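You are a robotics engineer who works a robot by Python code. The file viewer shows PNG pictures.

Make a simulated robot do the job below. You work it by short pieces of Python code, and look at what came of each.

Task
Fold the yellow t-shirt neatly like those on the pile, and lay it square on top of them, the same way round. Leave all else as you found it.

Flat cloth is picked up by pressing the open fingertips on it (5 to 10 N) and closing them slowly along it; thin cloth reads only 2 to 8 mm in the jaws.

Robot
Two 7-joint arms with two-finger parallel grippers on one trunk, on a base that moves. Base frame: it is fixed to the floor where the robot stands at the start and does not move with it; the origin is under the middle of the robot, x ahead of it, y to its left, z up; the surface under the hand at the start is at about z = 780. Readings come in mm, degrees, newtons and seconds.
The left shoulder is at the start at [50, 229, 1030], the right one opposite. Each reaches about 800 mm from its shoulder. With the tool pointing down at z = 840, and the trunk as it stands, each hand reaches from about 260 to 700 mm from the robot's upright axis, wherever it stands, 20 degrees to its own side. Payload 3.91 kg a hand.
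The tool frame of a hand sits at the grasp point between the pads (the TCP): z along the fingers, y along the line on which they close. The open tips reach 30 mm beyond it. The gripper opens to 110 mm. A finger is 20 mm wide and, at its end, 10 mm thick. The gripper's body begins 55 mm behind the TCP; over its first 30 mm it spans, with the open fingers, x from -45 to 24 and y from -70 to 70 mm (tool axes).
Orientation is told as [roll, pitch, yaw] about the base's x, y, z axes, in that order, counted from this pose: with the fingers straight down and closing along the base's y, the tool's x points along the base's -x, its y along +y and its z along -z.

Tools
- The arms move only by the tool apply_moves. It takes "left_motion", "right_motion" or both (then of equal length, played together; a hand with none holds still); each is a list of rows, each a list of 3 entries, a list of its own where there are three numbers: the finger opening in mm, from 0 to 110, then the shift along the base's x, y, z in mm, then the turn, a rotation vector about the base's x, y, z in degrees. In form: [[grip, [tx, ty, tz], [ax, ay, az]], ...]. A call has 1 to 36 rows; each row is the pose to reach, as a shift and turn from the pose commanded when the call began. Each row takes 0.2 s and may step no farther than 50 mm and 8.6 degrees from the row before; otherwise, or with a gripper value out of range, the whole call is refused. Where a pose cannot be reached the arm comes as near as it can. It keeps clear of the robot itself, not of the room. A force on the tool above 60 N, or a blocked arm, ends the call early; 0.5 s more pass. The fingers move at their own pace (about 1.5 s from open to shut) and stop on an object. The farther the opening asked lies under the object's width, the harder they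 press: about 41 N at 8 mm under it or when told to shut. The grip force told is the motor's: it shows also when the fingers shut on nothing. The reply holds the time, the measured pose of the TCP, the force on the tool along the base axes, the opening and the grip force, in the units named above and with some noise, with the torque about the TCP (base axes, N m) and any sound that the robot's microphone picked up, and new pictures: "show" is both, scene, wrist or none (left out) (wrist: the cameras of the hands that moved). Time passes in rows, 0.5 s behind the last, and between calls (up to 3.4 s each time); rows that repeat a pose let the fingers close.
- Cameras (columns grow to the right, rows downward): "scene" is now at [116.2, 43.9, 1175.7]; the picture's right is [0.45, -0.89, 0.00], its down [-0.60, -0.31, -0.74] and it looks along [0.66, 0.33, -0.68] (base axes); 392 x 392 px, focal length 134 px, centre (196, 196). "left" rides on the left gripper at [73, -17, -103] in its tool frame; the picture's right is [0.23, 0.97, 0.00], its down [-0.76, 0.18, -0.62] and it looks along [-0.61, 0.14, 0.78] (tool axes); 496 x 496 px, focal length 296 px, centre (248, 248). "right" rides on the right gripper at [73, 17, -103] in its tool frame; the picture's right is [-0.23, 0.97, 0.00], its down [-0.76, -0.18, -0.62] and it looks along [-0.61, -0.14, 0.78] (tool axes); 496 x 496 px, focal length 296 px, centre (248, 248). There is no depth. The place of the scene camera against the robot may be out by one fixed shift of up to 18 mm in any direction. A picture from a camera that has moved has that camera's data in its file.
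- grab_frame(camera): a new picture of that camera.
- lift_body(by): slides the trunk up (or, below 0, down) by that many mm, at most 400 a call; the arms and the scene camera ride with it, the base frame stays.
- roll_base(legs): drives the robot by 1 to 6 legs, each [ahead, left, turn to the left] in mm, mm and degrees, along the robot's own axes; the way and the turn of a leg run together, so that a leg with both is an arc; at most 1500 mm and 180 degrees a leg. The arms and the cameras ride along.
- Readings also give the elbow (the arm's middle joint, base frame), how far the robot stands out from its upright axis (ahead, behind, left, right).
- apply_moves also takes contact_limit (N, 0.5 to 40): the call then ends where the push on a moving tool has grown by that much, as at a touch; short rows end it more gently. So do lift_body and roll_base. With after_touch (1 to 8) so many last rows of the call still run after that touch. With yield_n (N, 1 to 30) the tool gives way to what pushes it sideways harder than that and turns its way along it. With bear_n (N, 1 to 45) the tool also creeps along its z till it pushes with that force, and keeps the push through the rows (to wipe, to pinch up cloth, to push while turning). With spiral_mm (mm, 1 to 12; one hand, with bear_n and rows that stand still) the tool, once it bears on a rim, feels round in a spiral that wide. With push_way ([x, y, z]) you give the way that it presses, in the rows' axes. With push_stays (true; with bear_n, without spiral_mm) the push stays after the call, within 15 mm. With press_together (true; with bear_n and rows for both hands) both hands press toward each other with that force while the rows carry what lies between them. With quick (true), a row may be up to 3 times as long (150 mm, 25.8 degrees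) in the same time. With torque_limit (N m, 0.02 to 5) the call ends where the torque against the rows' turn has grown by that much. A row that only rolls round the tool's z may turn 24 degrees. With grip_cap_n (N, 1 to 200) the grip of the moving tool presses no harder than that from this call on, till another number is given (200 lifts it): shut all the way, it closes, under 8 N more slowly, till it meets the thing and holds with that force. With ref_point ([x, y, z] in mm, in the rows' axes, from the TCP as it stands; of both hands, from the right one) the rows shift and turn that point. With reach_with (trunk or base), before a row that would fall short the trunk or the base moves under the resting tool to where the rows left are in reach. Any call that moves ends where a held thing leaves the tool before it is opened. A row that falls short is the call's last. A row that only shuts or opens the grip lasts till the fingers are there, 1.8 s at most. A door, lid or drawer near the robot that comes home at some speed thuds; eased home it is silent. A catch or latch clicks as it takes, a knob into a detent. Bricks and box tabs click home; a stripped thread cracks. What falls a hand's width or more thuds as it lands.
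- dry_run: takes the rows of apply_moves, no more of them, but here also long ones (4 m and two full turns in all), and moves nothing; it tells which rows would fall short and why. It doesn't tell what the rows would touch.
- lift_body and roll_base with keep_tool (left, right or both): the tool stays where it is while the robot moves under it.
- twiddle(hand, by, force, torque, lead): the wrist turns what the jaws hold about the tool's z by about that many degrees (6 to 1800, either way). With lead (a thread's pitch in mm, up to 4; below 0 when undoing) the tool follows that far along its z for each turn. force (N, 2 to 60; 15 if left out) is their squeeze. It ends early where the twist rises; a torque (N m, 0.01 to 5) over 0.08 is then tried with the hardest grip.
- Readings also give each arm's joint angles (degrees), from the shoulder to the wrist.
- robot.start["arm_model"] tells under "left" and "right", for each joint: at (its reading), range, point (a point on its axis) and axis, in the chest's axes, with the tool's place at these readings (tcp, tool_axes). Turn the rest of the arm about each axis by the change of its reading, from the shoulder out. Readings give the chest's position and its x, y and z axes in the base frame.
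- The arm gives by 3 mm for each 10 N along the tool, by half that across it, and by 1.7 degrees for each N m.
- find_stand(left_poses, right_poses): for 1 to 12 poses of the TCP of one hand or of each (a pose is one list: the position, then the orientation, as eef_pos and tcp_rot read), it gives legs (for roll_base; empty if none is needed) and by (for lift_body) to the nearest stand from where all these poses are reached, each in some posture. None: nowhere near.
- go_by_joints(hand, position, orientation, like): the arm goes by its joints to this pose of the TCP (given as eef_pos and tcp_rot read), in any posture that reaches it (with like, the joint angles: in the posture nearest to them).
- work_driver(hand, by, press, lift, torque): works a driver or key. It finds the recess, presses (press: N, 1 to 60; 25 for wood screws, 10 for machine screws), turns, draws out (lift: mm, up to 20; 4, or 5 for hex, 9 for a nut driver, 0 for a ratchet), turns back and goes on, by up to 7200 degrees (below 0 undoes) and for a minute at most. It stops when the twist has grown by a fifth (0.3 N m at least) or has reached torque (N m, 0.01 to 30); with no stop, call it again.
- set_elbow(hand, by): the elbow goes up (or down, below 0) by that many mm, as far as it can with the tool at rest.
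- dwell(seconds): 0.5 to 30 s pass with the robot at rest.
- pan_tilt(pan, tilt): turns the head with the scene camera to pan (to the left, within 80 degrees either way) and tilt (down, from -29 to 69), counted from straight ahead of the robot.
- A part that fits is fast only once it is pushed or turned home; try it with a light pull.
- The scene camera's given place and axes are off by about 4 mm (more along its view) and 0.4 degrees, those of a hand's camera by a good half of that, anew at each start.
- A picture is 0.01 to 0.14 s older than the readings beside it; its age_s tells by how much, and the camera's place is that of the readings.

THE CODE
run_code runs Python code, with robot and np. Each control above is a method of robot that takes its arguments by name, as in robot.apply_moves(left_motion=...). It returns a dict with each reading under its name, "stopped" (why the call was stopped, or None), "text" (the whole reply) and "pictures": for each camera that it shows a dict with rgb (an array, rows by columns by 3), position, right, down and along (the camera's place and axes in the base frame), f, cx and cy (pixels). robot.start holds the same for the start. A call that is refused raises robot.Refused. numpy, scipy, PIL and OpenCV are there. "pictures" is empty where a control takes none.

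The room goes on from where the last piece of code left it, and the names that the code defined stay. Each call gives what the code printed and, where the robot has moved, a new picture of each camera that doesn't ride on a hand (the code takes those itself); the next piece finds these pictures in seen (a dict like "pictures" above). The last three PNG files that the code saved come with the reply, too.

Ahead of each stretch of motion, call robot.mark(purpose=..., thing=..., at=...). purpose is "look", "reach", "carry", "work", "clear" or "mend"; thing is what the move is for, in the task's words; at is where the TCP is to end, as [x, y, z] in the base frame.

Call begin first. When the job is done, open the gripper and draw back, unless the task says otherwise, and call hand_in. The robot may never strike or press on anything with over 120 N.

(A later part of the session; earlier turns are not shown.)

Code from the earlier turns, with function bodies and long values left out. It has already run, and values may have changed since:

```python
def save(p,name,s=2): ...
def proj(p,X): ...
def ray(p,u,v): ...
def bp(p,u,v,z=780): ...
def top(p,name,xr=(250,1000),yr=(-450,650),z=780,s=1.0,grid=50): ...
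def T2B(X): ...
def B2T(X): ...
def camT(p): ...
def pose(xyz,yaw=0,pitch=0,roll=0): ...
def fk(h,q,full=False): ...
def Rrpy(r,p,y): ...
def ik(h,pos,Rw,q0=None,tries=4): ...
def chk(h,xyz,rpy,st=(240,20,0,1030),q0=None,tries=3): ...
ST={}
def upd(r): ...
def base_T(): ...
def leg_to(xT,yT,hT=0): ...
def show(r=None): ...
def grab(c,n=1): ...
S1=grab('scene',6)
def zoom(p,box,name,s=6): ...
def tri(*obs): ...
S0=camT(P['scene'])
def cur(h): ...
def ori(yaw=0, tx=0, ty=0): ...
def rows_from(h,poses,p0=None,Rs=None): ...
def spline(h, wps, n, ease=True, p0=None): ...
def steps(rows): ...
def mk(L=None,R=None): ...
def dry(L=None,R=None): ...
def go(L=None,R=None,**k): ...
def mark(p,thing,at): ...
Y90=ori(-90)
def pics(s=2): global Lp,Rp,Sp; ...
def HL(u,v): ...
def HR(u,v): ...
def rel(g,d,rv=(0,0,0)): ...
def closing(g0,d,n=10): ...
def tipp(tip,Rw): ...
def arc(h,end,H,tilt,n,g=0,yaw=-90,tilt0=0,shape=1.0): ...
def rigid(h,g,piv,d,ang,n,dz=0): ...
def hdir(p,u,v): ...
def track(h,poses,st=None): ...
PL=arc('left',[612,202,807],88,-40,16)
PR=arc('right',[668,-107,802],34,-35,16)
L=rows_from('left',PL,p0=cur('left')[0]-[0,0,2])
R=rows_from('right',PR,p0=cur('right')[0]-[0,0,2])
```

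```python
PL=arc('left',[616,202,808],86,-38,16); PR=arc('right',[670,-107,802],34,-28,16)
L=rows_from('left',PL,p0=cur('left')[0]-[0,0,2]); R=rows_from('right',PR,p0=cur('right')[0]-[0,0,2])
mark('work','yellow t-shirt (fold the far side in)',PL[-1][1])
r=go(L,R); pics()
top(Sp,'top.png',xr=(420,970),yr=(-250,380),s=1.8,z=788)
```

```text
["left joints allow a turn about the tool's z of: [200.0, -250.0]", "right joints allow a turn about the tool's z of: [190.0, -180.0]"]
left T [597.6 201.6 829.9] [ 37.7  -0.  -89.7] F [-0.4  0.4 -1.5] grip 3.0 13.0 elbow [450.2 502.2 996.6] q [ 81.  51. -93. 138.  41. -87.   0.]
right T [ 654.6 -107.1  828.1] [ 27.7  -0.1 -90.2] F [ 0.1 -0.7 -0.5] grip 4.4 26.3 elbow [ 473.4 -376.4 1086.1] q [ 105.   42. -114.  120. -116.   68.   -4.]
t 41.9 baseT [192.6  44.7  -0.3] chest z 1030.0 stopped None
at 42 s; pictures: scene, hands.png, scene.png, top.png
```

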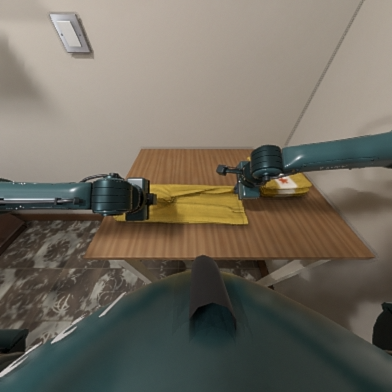

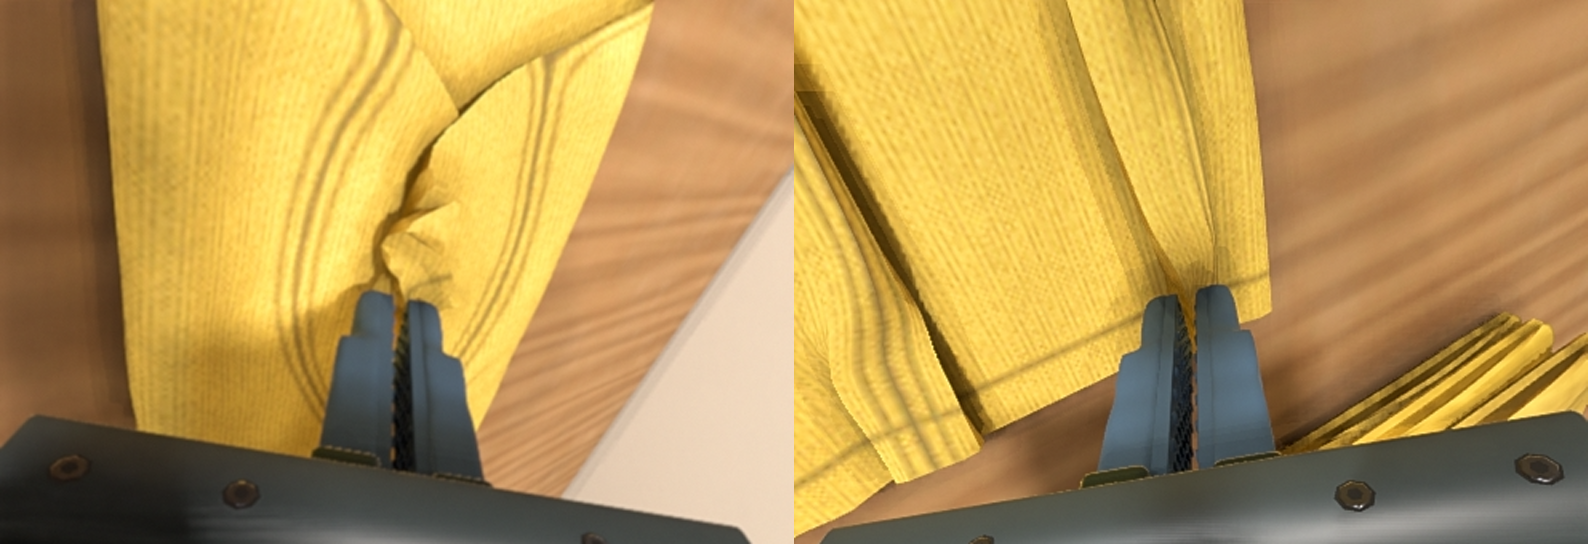

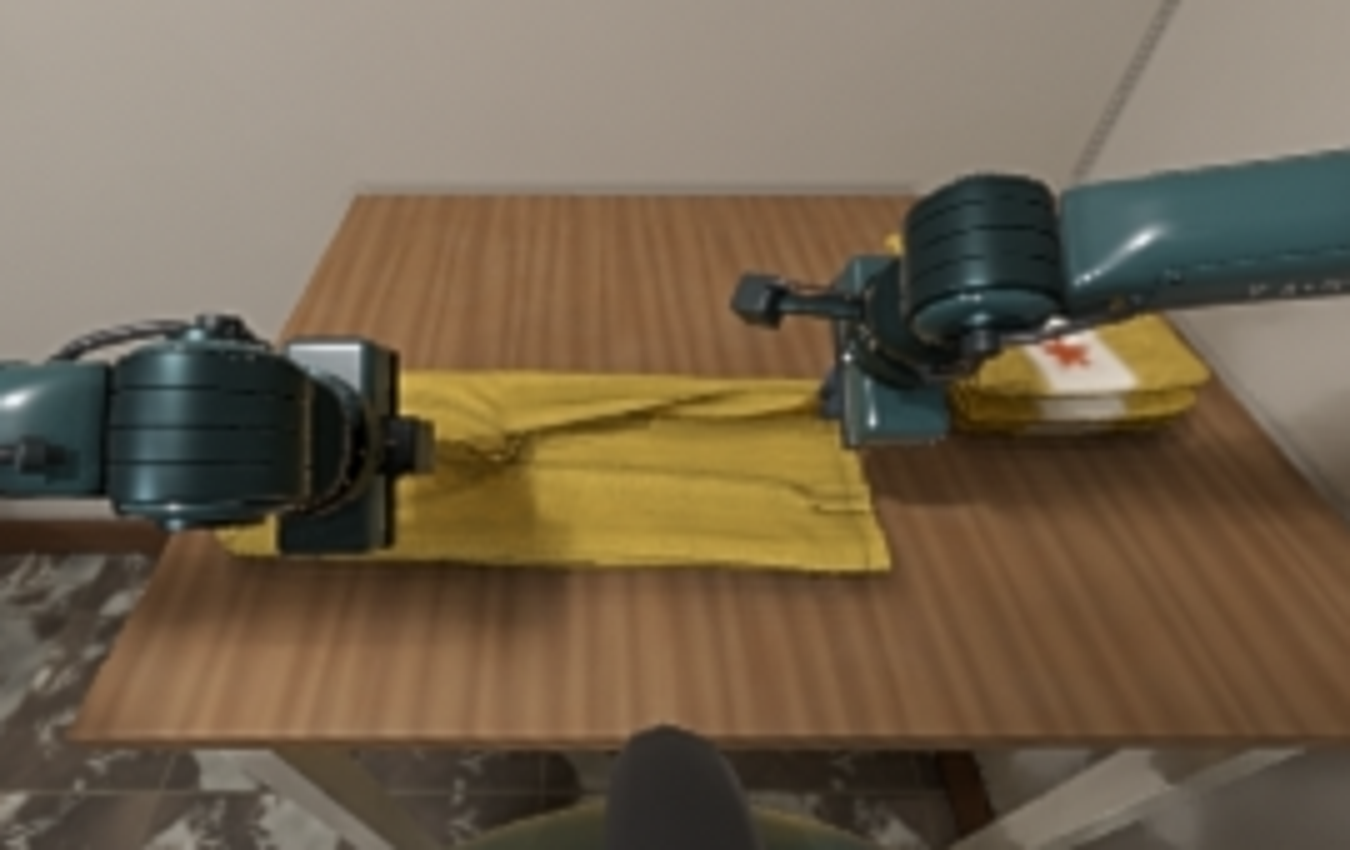

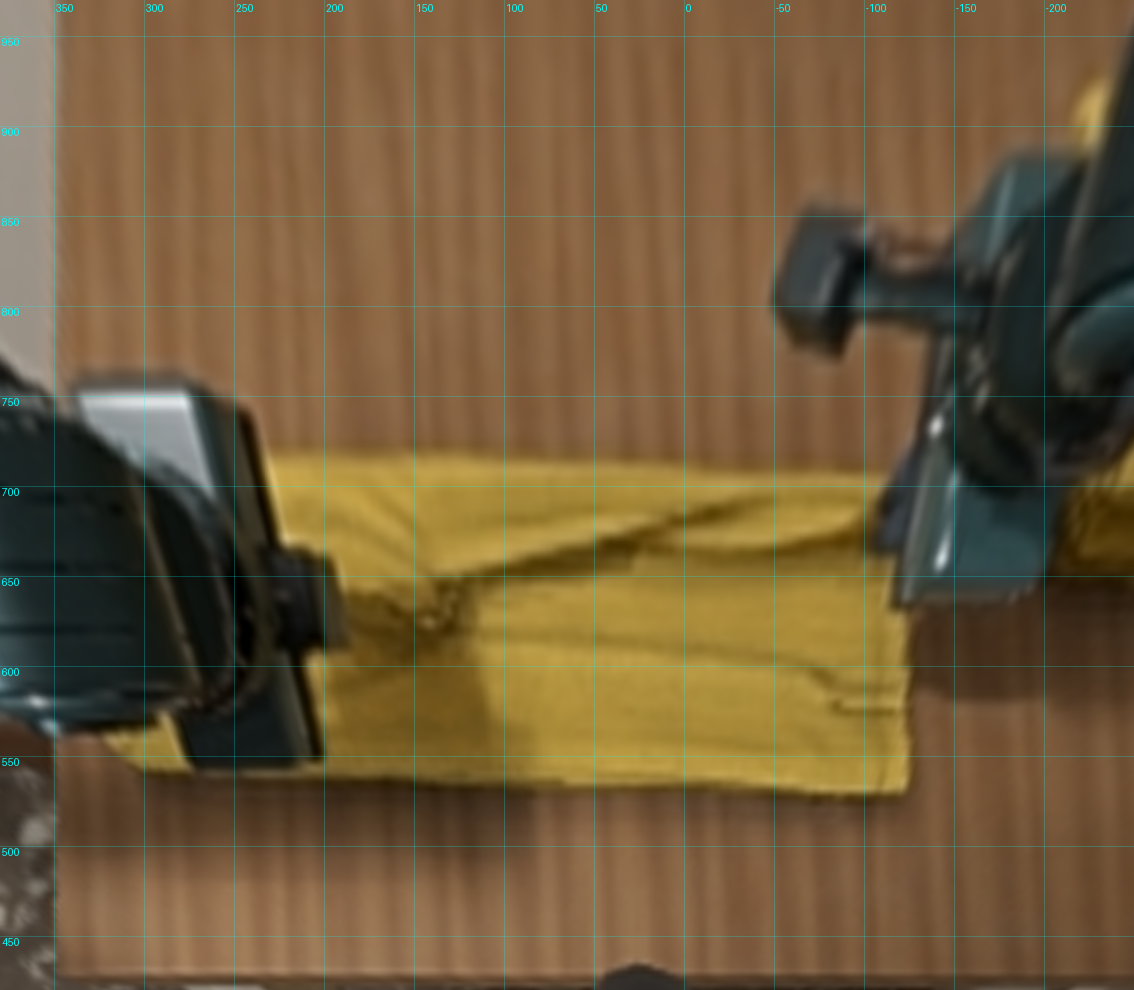

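```python
print('far',[bp(*HL(u,v),792) for u,v in [(655,5),(570,235),(483,428)]],[bp(*HR(u,v),788) for u,v in [(1243,0),(1271,312)]])
print('near',[bp(*HL(u,v),787) for u,v in [(98,0),(115,220),(135,428)]])
cl,_=cur('left'); cr,_=cur('right')
PL=spline('left',[(0.35,26,cl+[-6,0,9],ori(-90,0,-37)),(0.65,34,cl+[-18,0,19],ori(-90,0,-24)),(1,34,[575,202,875],ori(-90,0,0))],13)
PR=spline('right',[(0.35,26,cr+[-9,0,6],ori(-90,0,-27)),(0.65,34,cr+[-27,0,15],ori(-90,0,-17)),(1,34,[620,-107,875],ori(-90,0,0))],13)
L=rows_from('left',PL); R=rows_from('right',PR); dry(L,R)
print(min(t[1][1] for t in track('right',PR)))
mark('clear','yellow t-shirt',[575,202,875])
r=go(L,R); pics()
top(Sp,'top.png',xr=(420,970),yr=(-250,380),s=1.8,z=788)
```

```text
far [array([706.3, 298.5, 792. ]), array([719.8, 220.8, 792. ]), array([723.1, 101.5, 792. ])] [array([710.9, -32.4, 788. ]), array([ 706., -125.,  788.])]
near [array([544.6, 266.2, 787. ]), array([542.8, 228.4, 787. ]), array([540.9, 166.9, 787. ])]
[(np.float64(6.0), np.float64(5.5)), (np.float64(7.6), np.float64(4.1))] every row is in reach
-382.0
["left joints allow a turn about the tool's z of: [150.0, -190.0]", "right joints allow a turn about the tool's z of: [210.0, -140.0]"]
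left T [574.3 200.4 875.2] [  0.1  -0.3 -90.2] F [0.3 0.  0. ] grip 32.9 0.1 elbow [ 472.1  483.  1032.6] q [ 90.  46. -83. 119.  93. -96. -17.]
right T [ 621.5 -107.9  875. ] [ -0.2   0.3 -89.6] F [-0.  -0.4 -0.3] grip 33.5 0.0 elbow [ 477.7 -366.3 1104.6] q [ 110.   40. -108.  108.  -77.   81.  -26.]
t 48.5 baseT [192.6  44.7  -0.3] chest z 1030.3 stopped None
at 49 s; pictures: scene, hands.png, scene.png, top.png
```

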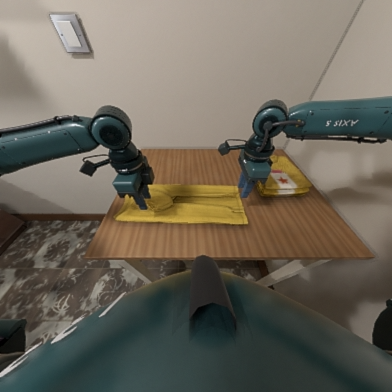

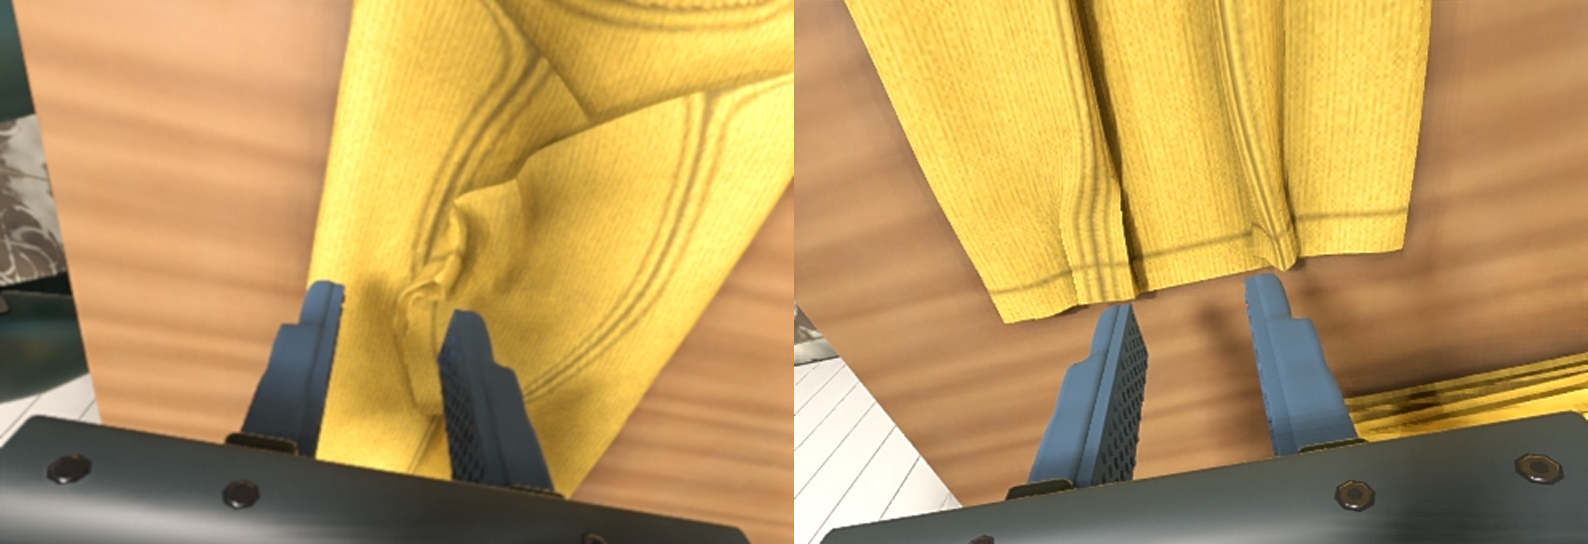

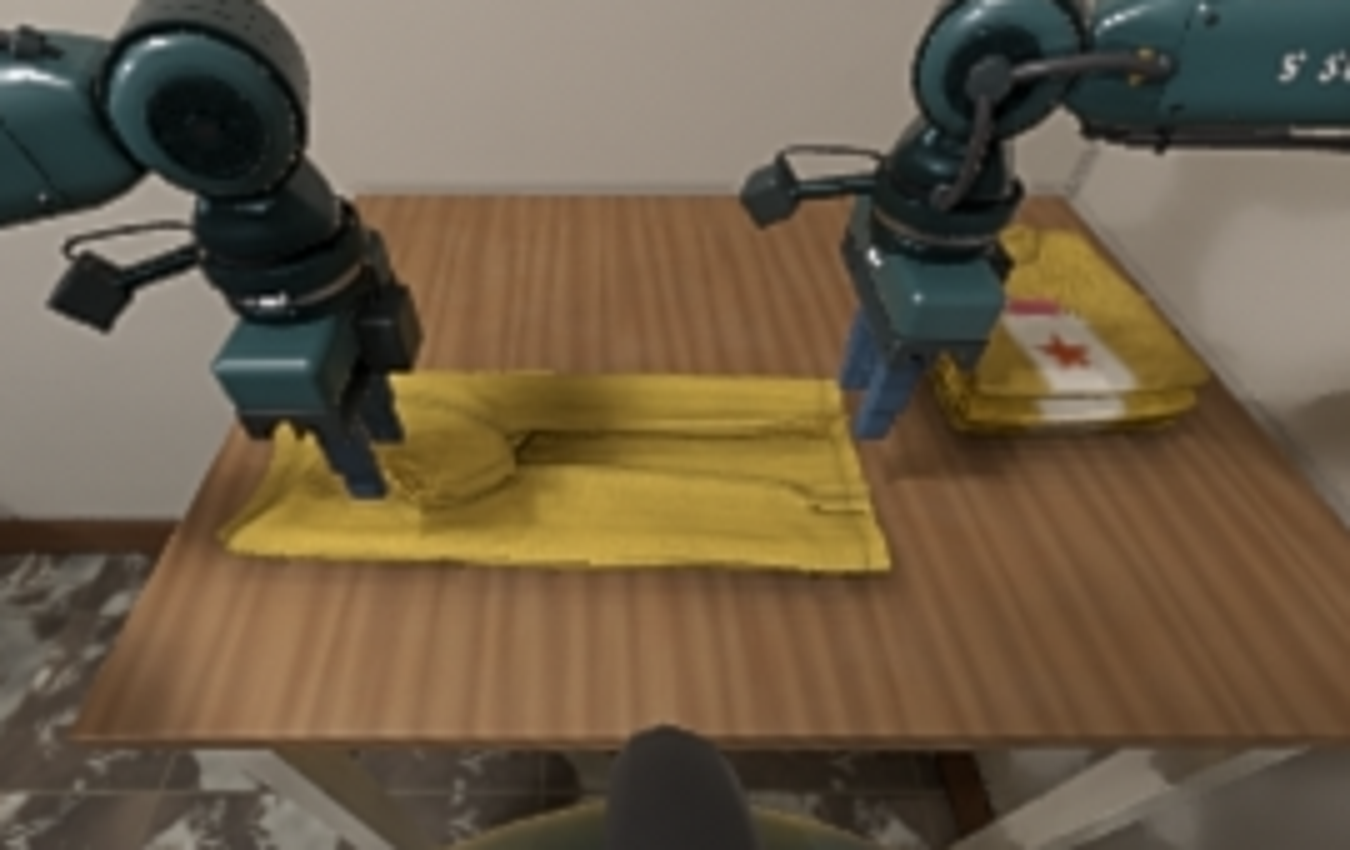

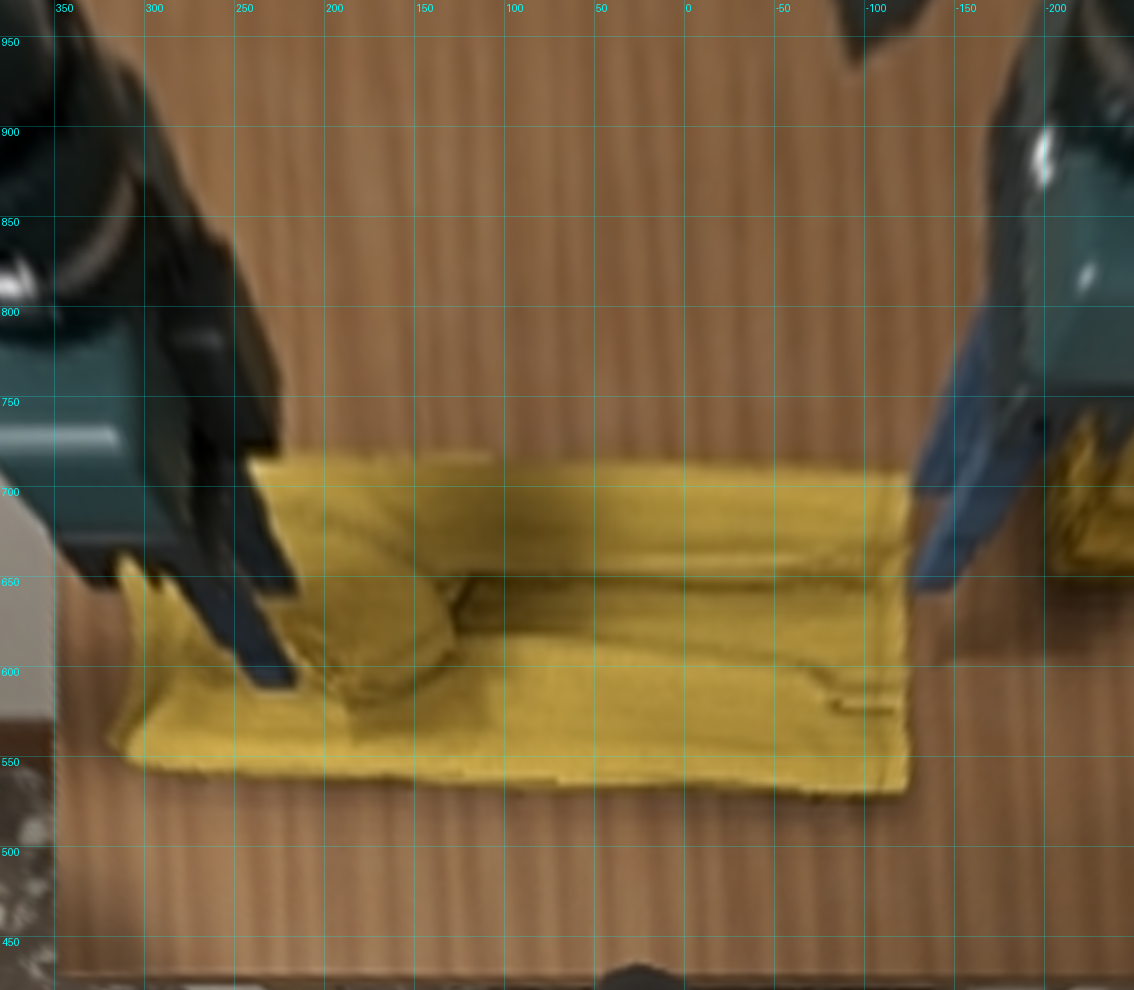

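```python
def wrist(p,Rw): return np.array(p,float)+Rw@[0,0,190]
def reach_ok(h,p,Rw,st):
    w=Rrpy(0,0,-st[2])@(wrist(p,Rw)-[st[0],st[1],st[3]]); sg=1 if h=='left' else -1
    d=w-[50,229*sg,0]; D=np.linalg.norm(d)
    if D>603: return 603-D, D
    al=np.degrees(np.arccos(np.clip((311**2+D*D-301**2)/(2*311*D),-1,1)))
    az=np.degrees(np.arcsin(sg*d[1]/D))
    return min(603-D,D-205,(az+al+23)*8),D
def legclear(st):
    p=Rrpy(0,0,-st[2])@(np.array([460,294,0])-[st[0],st[1],0]); p2=Rrpy(0,0,-st[2])@(np.array([460,-384,0])-[st[0],st[1],0])
    return min(max(p[0]-245,abs(p[1])-265),max(p2[0]-245,abs(p2[1])-265))
res=[]
for tilt in (0,-20):
  best=[]
  for bx in range(120,245,20):
    for by in range(-40,300,20):
        for bh in range(-50,25,5):
            st=(bx,by,bh,1030)
            if legclear(st)<15: continue
            m=[reach_ok('left',[680,-105,812],ori(180),st)[0],reach_ok('right',[555,-103,812],ori(0),st)[0],
               reach_ok('left',tipp([690,275,805],ori(180,tilt)),ori(180,tilt),st)[0],reach_ok('right',tipp([565,277,805],ori(0,tilt)),ori(0,tilt),st)[0]]
            best.append((round(min(m)),st,np.round(m)))
  best.sort(key=lambda t:-t[0]); print(tilt,*best[:6],sep='\n')
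```

```text
0
(0, (220, -20, 0, 1030), array([ 86., 116., 178.,  -0.]))
(-1, (180, 120, -35, 1030), array([ 97., 137., 133.,  -1.]))
(-2, (180, 20, -5, 1030), array([ 48., 158., 162.,  -2.]))
(-2, (200, 40, 10, 1030), array([ -2.,  72., 122.,  28.]))
(-2, (220, 40, 15, 1030), array([ -2.,  33., 122.,  79.]))
(-2, (240, 20, -20, 1030), array([151., 159., 125.,  -2.]))
-20
(-5, (240, 40, 20, 1030), array([ -1.,  -5., 115.,   3.]))
(-9, (180, 80, 0, 1030), array([ -9., 124., 141.,  -0.]))
(-13, (180, 60, 5, 1030), array([-13., 107., 119.,  -2.]))
(-13, (240, 0, 10, 1030), array([  5.,  50., 147., -13.]))
(-13, (240, 80, 15, 1030), array([-13.,   6., 140.,  18.]))
(-14, (240, 60, 20, 1030), array([-14., -10., 118.,  38.]))
at 49 s; pictures: none, as the robot has not moved
```

```python
def bpx(p,u,v,x):
    d=ray(p,u,v); o=np.array(p['position']); return o+d*(x-o[0])/d[0]
def SC(u,v): return (Sp,70+u/5,110+v/5)
cl,_=cur('left'); cr,_=cur('right')
print('right cam',[bpx(*SC(u,v),cr[0]+17)-cr for u,v in[(738,195),(765,228),(755,162),(797,185)]])
print('right -x side',[bpx(*SC(u,v),cr[0]+dx)-cr for u,v,dx in[(1013,262,-25),(1002,300,-80),(985,365,-70),(1022,195,-10)]])
print('left -x side',[bpx(*SC(u,v),cl[0]+dx)-cl for u,v,dx in[(424,330,20),(418,365,20),(410,285,20),(385,235,70)]])
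print('left cam',[bpx(*SC(u,v),cl[0]-17)-cl for u,v in[(48,300),(105,330),(72,255)]])
Sx=grab('scene',6); zoom(Sx,(60,90,300,230),'a.png',6)
for sp in (110,125,140,155):
    L=rows_from('left',[(32,[650,200,900],Y90),(32,[700,30+sp/2,900],Y90)])
    R=rows_from('right',[(32,[650,-107,900],Y90),(32,[700,30-sp/2,900],Y90)])
    print(sp); dry(L,R)
```

```text
right cam [array([ 17. ,  95.1, 112.8]), array([17. , 77.9, 93.3]), array([ 17. ,  88.6, 130.8]), array([ 17. ,  64.9, 118.4])]
right -x side [array([-25. , -39.8,  99.4]), array([-80. ,  -6.2, 117.4]), array([-70. , -20.8,  70.9]), array([-10. , -38.1, 127.3])]
left -x side [array([ 20., -44.,  58.]), array([ 20. , -34.7,  32.4]), array([ 20. , -43.5,  87.5]), array([ 70. , -18.1,  85.5])]
left cam [array([-17. , 107.8, 106.2]), array([-17. ,  92.1,  88.8]), array([-17. ,  82.4, 129.8])]
110
[(np.float64(125.4), np.float64(0.4)), (np.float64(96.0), np.float64(0.5))] every row is in reach
125
[(np.float64(118.6), np.float64(0.4)), (np.float64(89.7), np.float64(0.5))] every row is in reach
140
[(np.float64(111.8), np.float64(0.4)), (np.float64(83.6), np.float64(0.5))] every row is in reach
155
[(np.float64(105.1), np.float64(0.4)), (np.float64(77.7), np.float64(0.5))] every row is in reach
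at 49 s; pictures: scene, a.png
```

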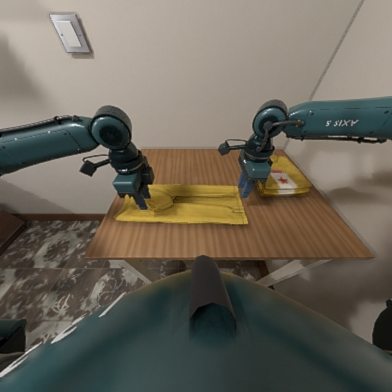

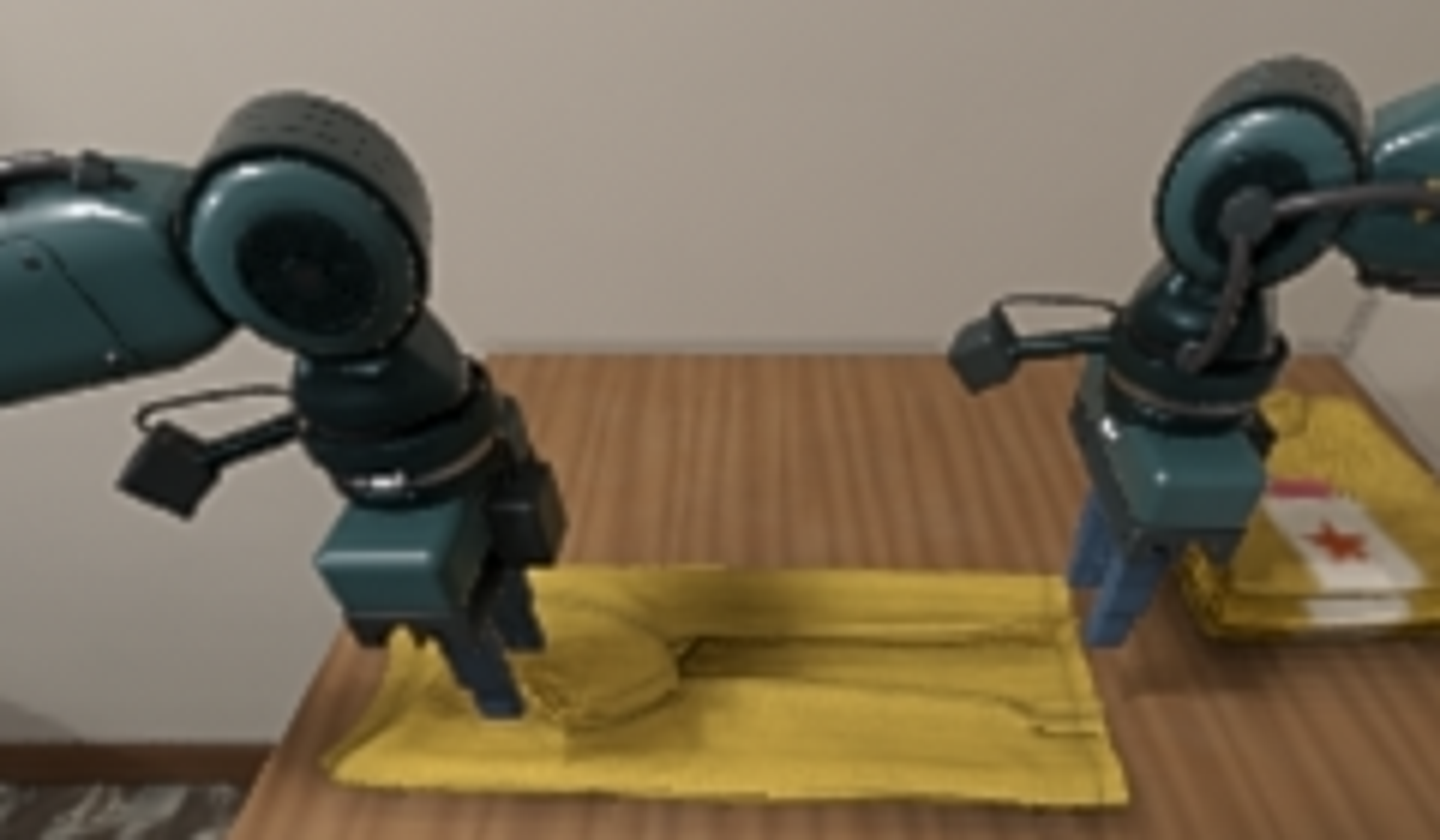

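```python
for x in (860,880,900,920):
    r=robot.find_stand(left_poses=[pose([x,200,815])],right_poses=[pose([x,-130,815])]); print(x,r['legs'],r['by'])
M0=np.array([625.3,98.5,0]); M1=np.array([617.5,45,0]); ANG=91.9
pl0=np.array([618,200,819.]); pr0=np.array([620,-55,815.])
def turn_path(p0,g,n=22):
    out=[]
    for k in range(1,n+1):
        s=k/n; s=0.5*s+0.5*(0.5-0.5*np.cos(np.pi*s))
        M=M0+(M1-M0)*s+np.array([22*np.sin(np.pi*s),0,0])
        out.append((g,M+Rrpy(0,0,ANG*s)@(p0-M0),ori(-90+ANG*s)))
    return out
AL=spline('left',[(0.6,40,[610,200,850],Y90),(1,40,pl0+[0,0,6],Y90)],7); AR=spline('right',[(0.6,88,[620,-68,848],Y90),(1,88,pr0+[0,0,6],Y90)],7)
TL=turn_path(pl0,40); TR=turn_path(pr0,88)
dry(rows_from('left',AL+TL),rows_from('right',AR+TR))
tl=track('left',AL+TL); tr=track('right',AR+TR)
for i in (6,14,21,28): print((AL+TL)[i][1],tl[i],'\n  ',(AR+TR)[i][1],tr[i])
```

```text
860 [[75.0, 0.0, 0.0]] 0.0
880 [[75.0, 0.0, 0.0]] 0.0
900 None None
920 None None
[(np.float64(12.8), np.float64(5.4)), (np.float64(14.1), np.float64(5.4))] every row is in reach
[618. 200. 825.] (np.float64(0.0), array([ 484.,  469., 1010.]), array([ 85.,  43., -86., 110.,  86., -91., -23.])) 
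   [620. -55. 821.] (np.float64(0.0), array([ 512., -325., 1089.]), array([ 104.,   30., -110.,  106.,  -82.,   74.,  -18.]))
[584.3 165.1 819. ] (np.float64(0.0), array([ 496.,  453., 1002.]), array([ 83.,  39., -87., 116.,  85., -92.,  17.])) 
   [714.1 -54.5 815. ] (np.float64(0.0), array([ 533., -286., 1067.]), array([  98.,   22., -107.,   81.,  -80.,   77.,  -64.]))
[540.2  93.1 819. ] (np.float64(0.0), array([528., 393., 993.]), array([ 82.,  27., -86., 118.,  84., -93.,  68.])) 
   [775.2  -5.9 815. ] (np.float64(0.0), array([ 551., -202., 1046.]), array([  94.,    7., -104.,   53.,  -79.,   81., -112.]))
[516.3  34.3 819. ] (np.float64(0.0), array([545., 333., 986.]), array([ 81.,  15., -86., 115.,  83., -95., 101.])) 
   [771.1  44.8 815. ] (np.float64(0.0), array([ 551., -157., 1039.]), array([  92.,   -2., -103.,   46.,  -79.,   83., -136.]))
at 49 s; pictures: scene
```

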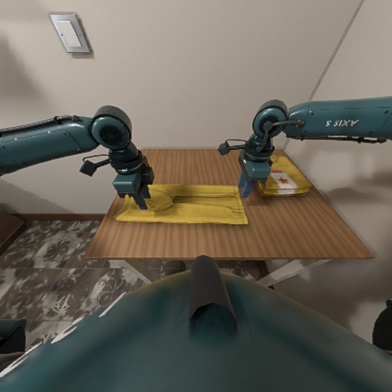

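```python
mark('reach','yellow t-shirt (sleeves and hem end)',pl0)
r=go(rows_from('left',AL),rows_from('right',AR))
cl,_=cur('left'); cr,_=cur('right')
hl=[(40,pl0,Y90)]*3; hr=[(88,pr0,Y90)]*3
mark('work','yellow t-shirt (turn it, collar to the front edge)',TL[-1][1])
r=go(rows_from('left',hl+TL),rows_from('right',hr+TR),bear_n=4); pics()
top(Sp,'top.png',xr=(350,950),yr=(-300,330),s=1.8,z=788)
```

```text
["left joints allow a turn about the tool's z of: [140.0, -190.0]", "right joints allow a turn about the tool's z of: [200.0, -150.0]"]
left T [618.  201.7 822.7] [  0.3   0.4 -89.7] F [-0.4  0.5 -0.7] grip 40.2 0.0 elbow [ 479.9  469.5 1012.1] q [ 85.  43. -87. 109.  86. -91. -23.]
right T [618.5 -53.4 820.2] [ -0.2  -0.3 -90. ] F [-1.1  0.3  0.2] grip 88.5 0.1 elbow [ 512.9 -320.5 1089.3] q [ 104.   29. -110.  105.  -81.   74.  -18.]
t 50.3 baseT [192.6  44.6  -0.3] chest z 1030.6 stopped None
["left joints allow a turn about the tool's z of: [270.0, -70.0]", "right joints allow a turn about the tool's z of: [310.0, -30.0]"]
left T [515.7  34.9 815.6] [ 0.1 -0.7  1.8] F [0.6 1.6 4.5] grip 40.1 0.4 elbow [540.8 332.7 975.9] q [ 79.  15. -85. 114.  81. -96. 100.]
right T [771.9  46.3 815. ] [-0.1 -0.2  1.7] F [ 0.4 -0.1  4.7] grip 88.5 0.0 elbow [ 544.  -150.3 1037.4] q [  92.   -2. -102.   44.  -80.   83. -136.]
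t 55.7 baseT [192.6  44.7  -0.3] chest z 1030.6 stopped None
at 56 s; pictures: scene, hands.png, scene.png, top.png
```

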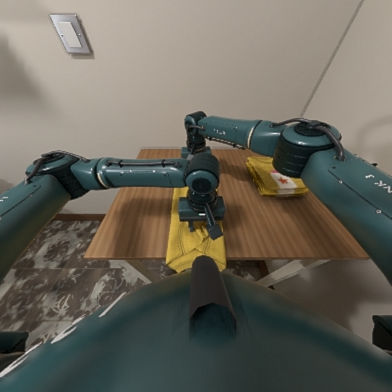

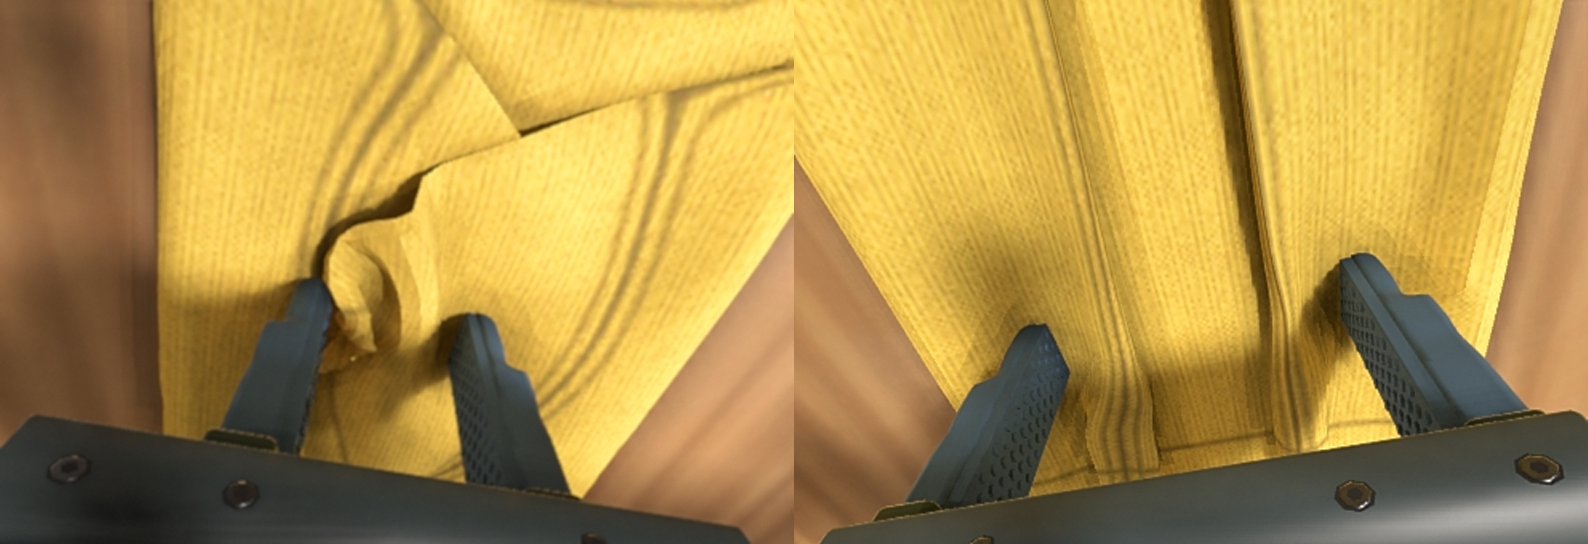

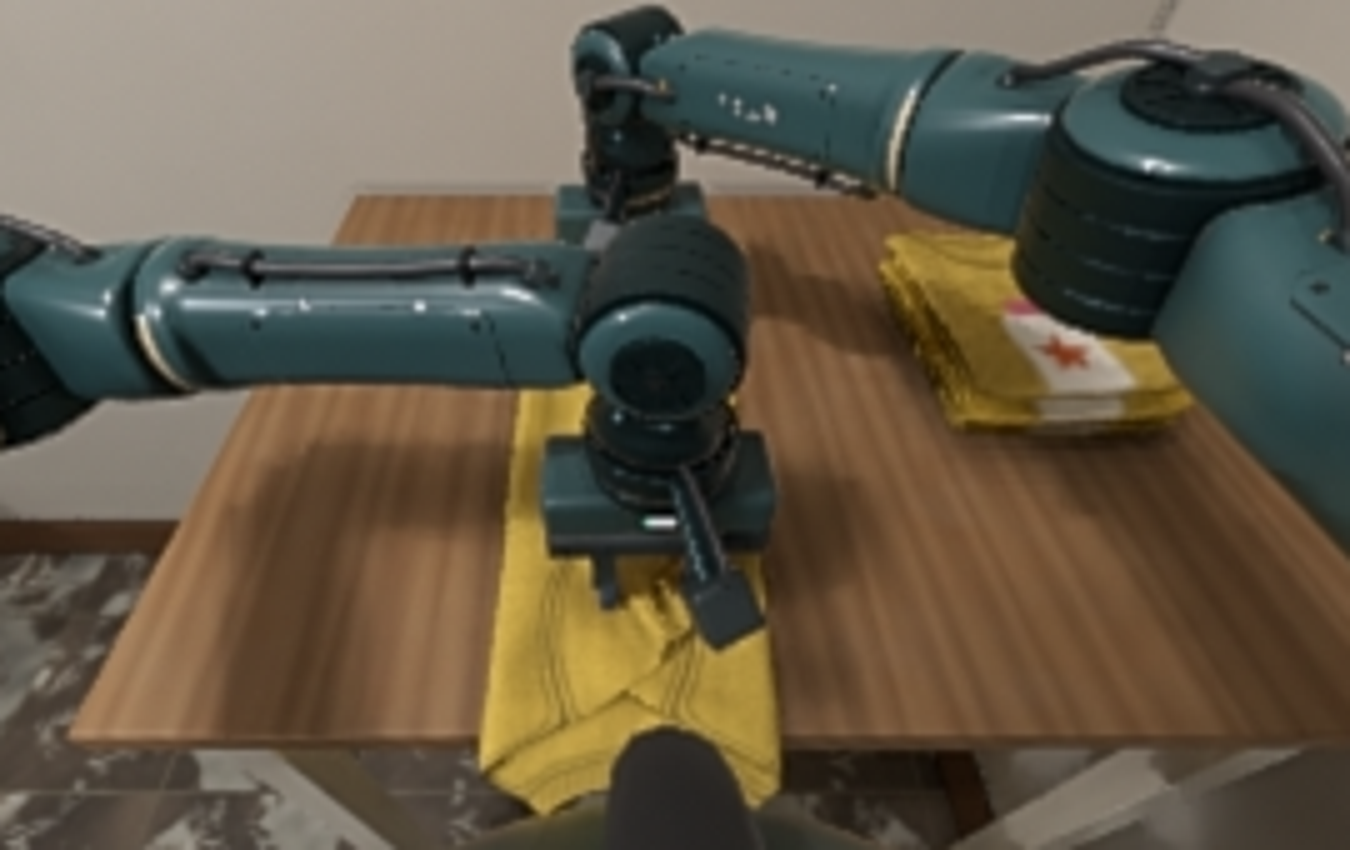

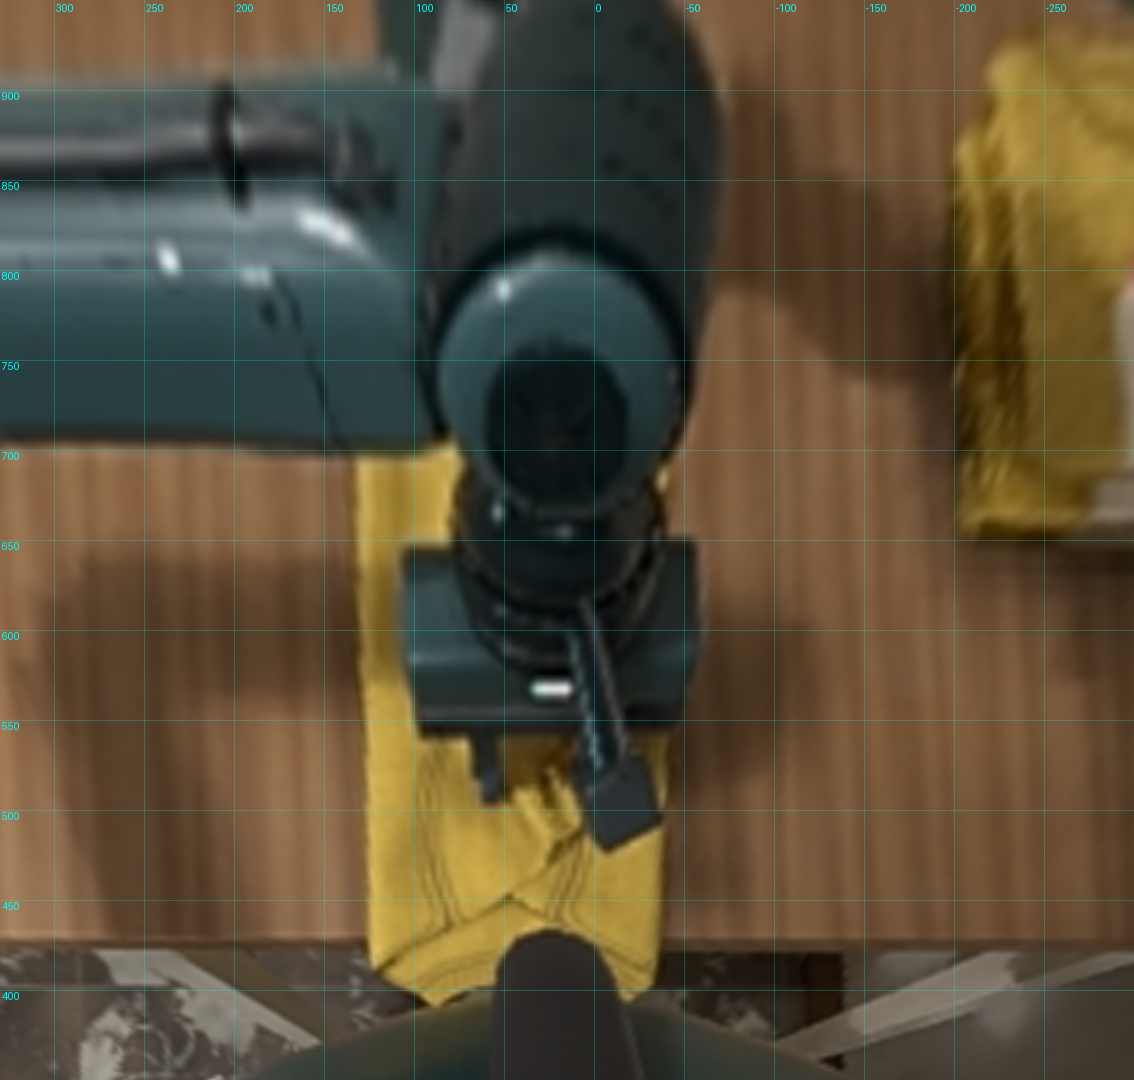

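```python
L4=grab('left',4); zoom(L4,(150,70,340,270),'a.png',6)
print([bp(*HL(u,v),800) for u,v in [(330,245),(345,222),(415,205),(372,352),(425,175)]])
print([bp(*HL(u,v),810) for u,v in [(330,245),(345,222),(415,205),(372,352)]])
print('sides',[bp(*HL(u,v),788) for u,v in [(155,0),(160,400),(793,215),(588,495)]],[bp(*HR(u,v),787) for u,v in [(795,158),(950,405),(1565,0),(1490,355)]])
zoom(Sp,(165,215,235,280),'b.png',12)
```

```text
[array([491.5,   9.5, 800. ]), array([484.7,  12.2, 800. ]), array([476.3,  27.9, 800. ]), array([520.8,  27.4, 800. ]), array([469.2,  28.2, 800. ])]
[array([487.4,   9.9, 810. ]), array([481.2,  12.3, 810. ]), array([473.4,  26.7, 810. ]), array([514.2,  26.3, 810. ])]
sides [array([453.4, -35.9, 788. ]), array([568.3, -40.1, 788. ]), array([455.9, 129.3, 788. ]), array([576.5, 134.7, 788. ])] [array([704.9, -42.3, 787. ]), array([786.5, -45.2, 787. ]), array([710.5, 138.3, 787. ]), array([802.1, 139.6, 787. ])]
at 56 s; pictures: a.png, b.png
```

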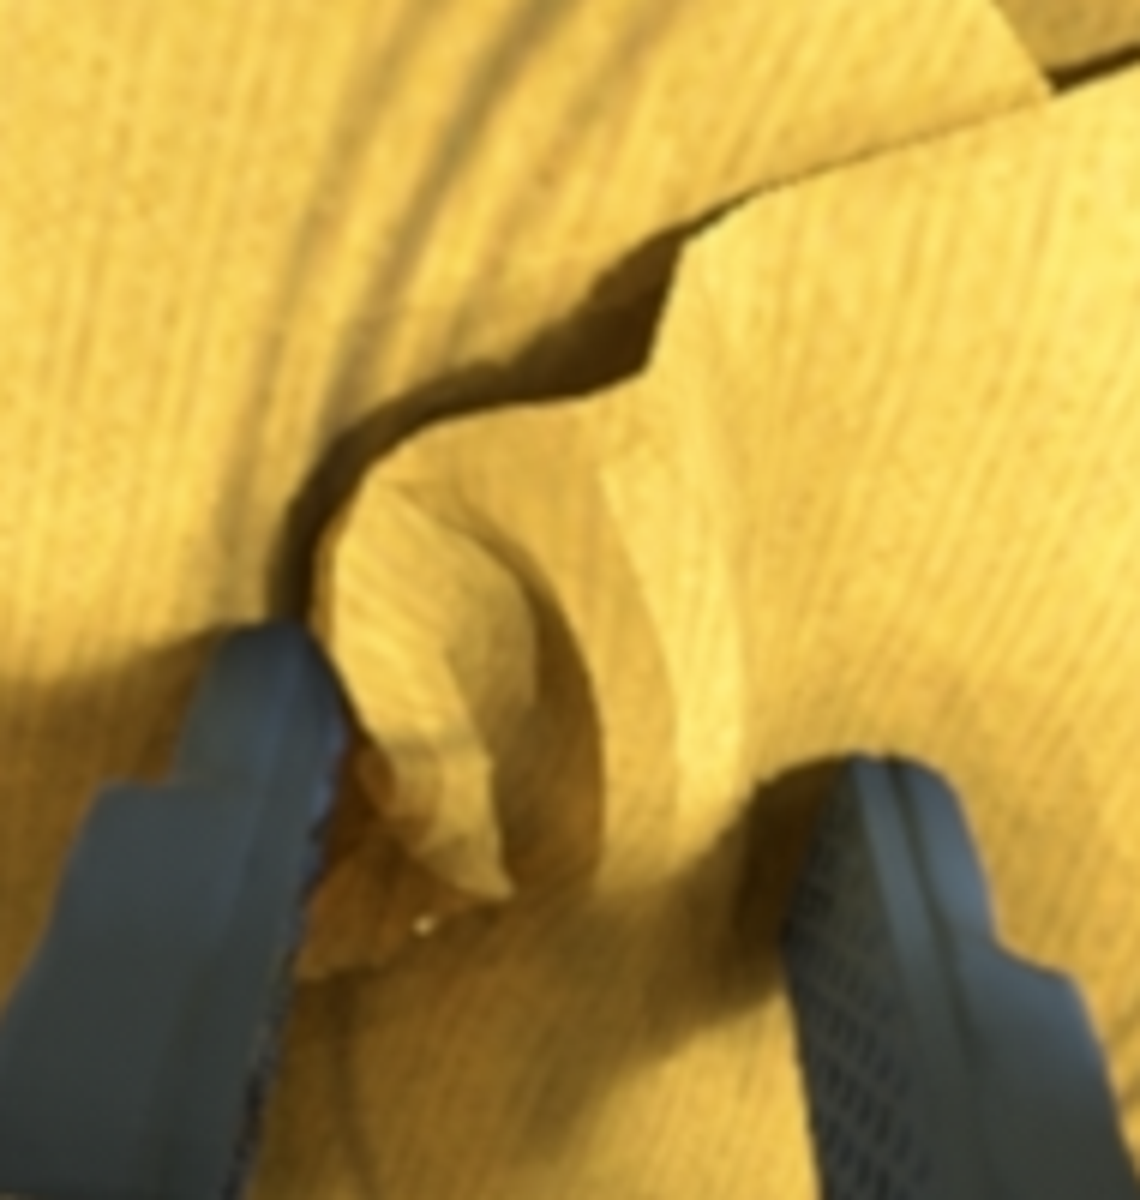

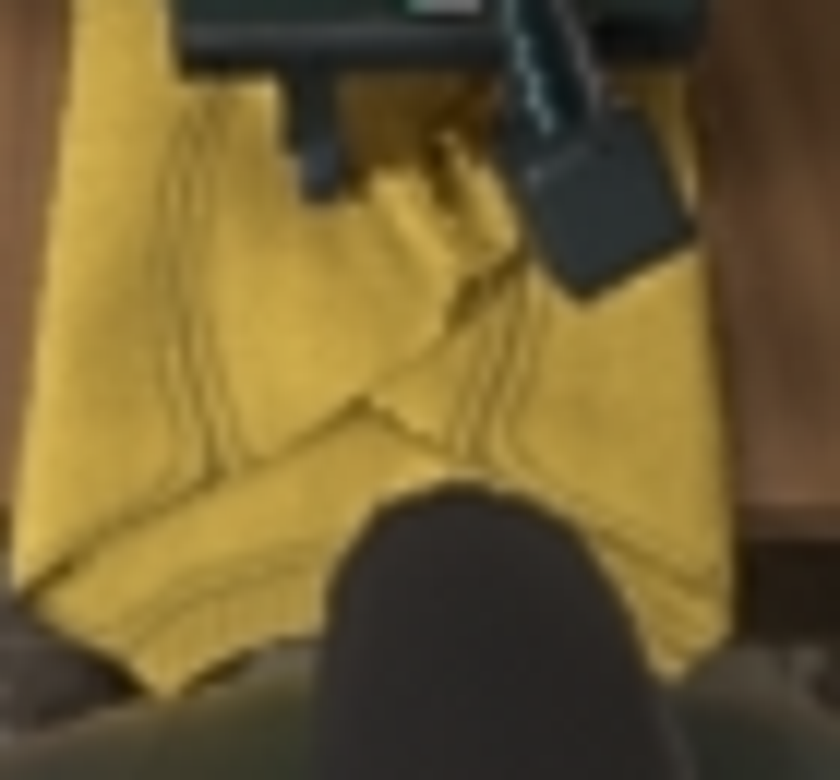

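```python
mark('work','yellow t-shirt (smooth the sleeve tip)',[516,23,816])
r=go([rel(g,[0,-(g-40)/2,0.4]) for g in np.linspace(44,64,6)],bear_n=3); pics()
print('sides',[bp(*HL(u,v),788) for u,v in [(155,0),(160,400),(793,215),(588,495)]])
```

```text
["left joints allow a turn about the tool's z of: [270.0, -70.0]"]
left T [515.9  23.7 816.3] [ 0.1 -0.5  2.1] F [0.7 1.  2.3] grip 64.2 0.2 elbow [542.1 321.9 974.7] q [ 79.  12. -85. 112.  81. -96. 101.]
right T [771.9  46.4 815. ] [-0.  -0.2  1.7] F [ 0.4 -0.3  4.2] grip 88.5 0.1 elbow [ 544.  -150.3 1037.4] q [  92.   -2. -102.   44.  -80.   83. -136.]
t 57.2 baseT [192.6  44.7  -0.3] chest z 1030.5 stopped None
sides [array([453.3, -46.7, 788. ]), array([567.1, -50.3, 788. ]), array([455. , 116.6, 788. ]), array([573.9, 122.3, 788. ])]
at 57 s; pictures: scene, hands.png, scene.png
```

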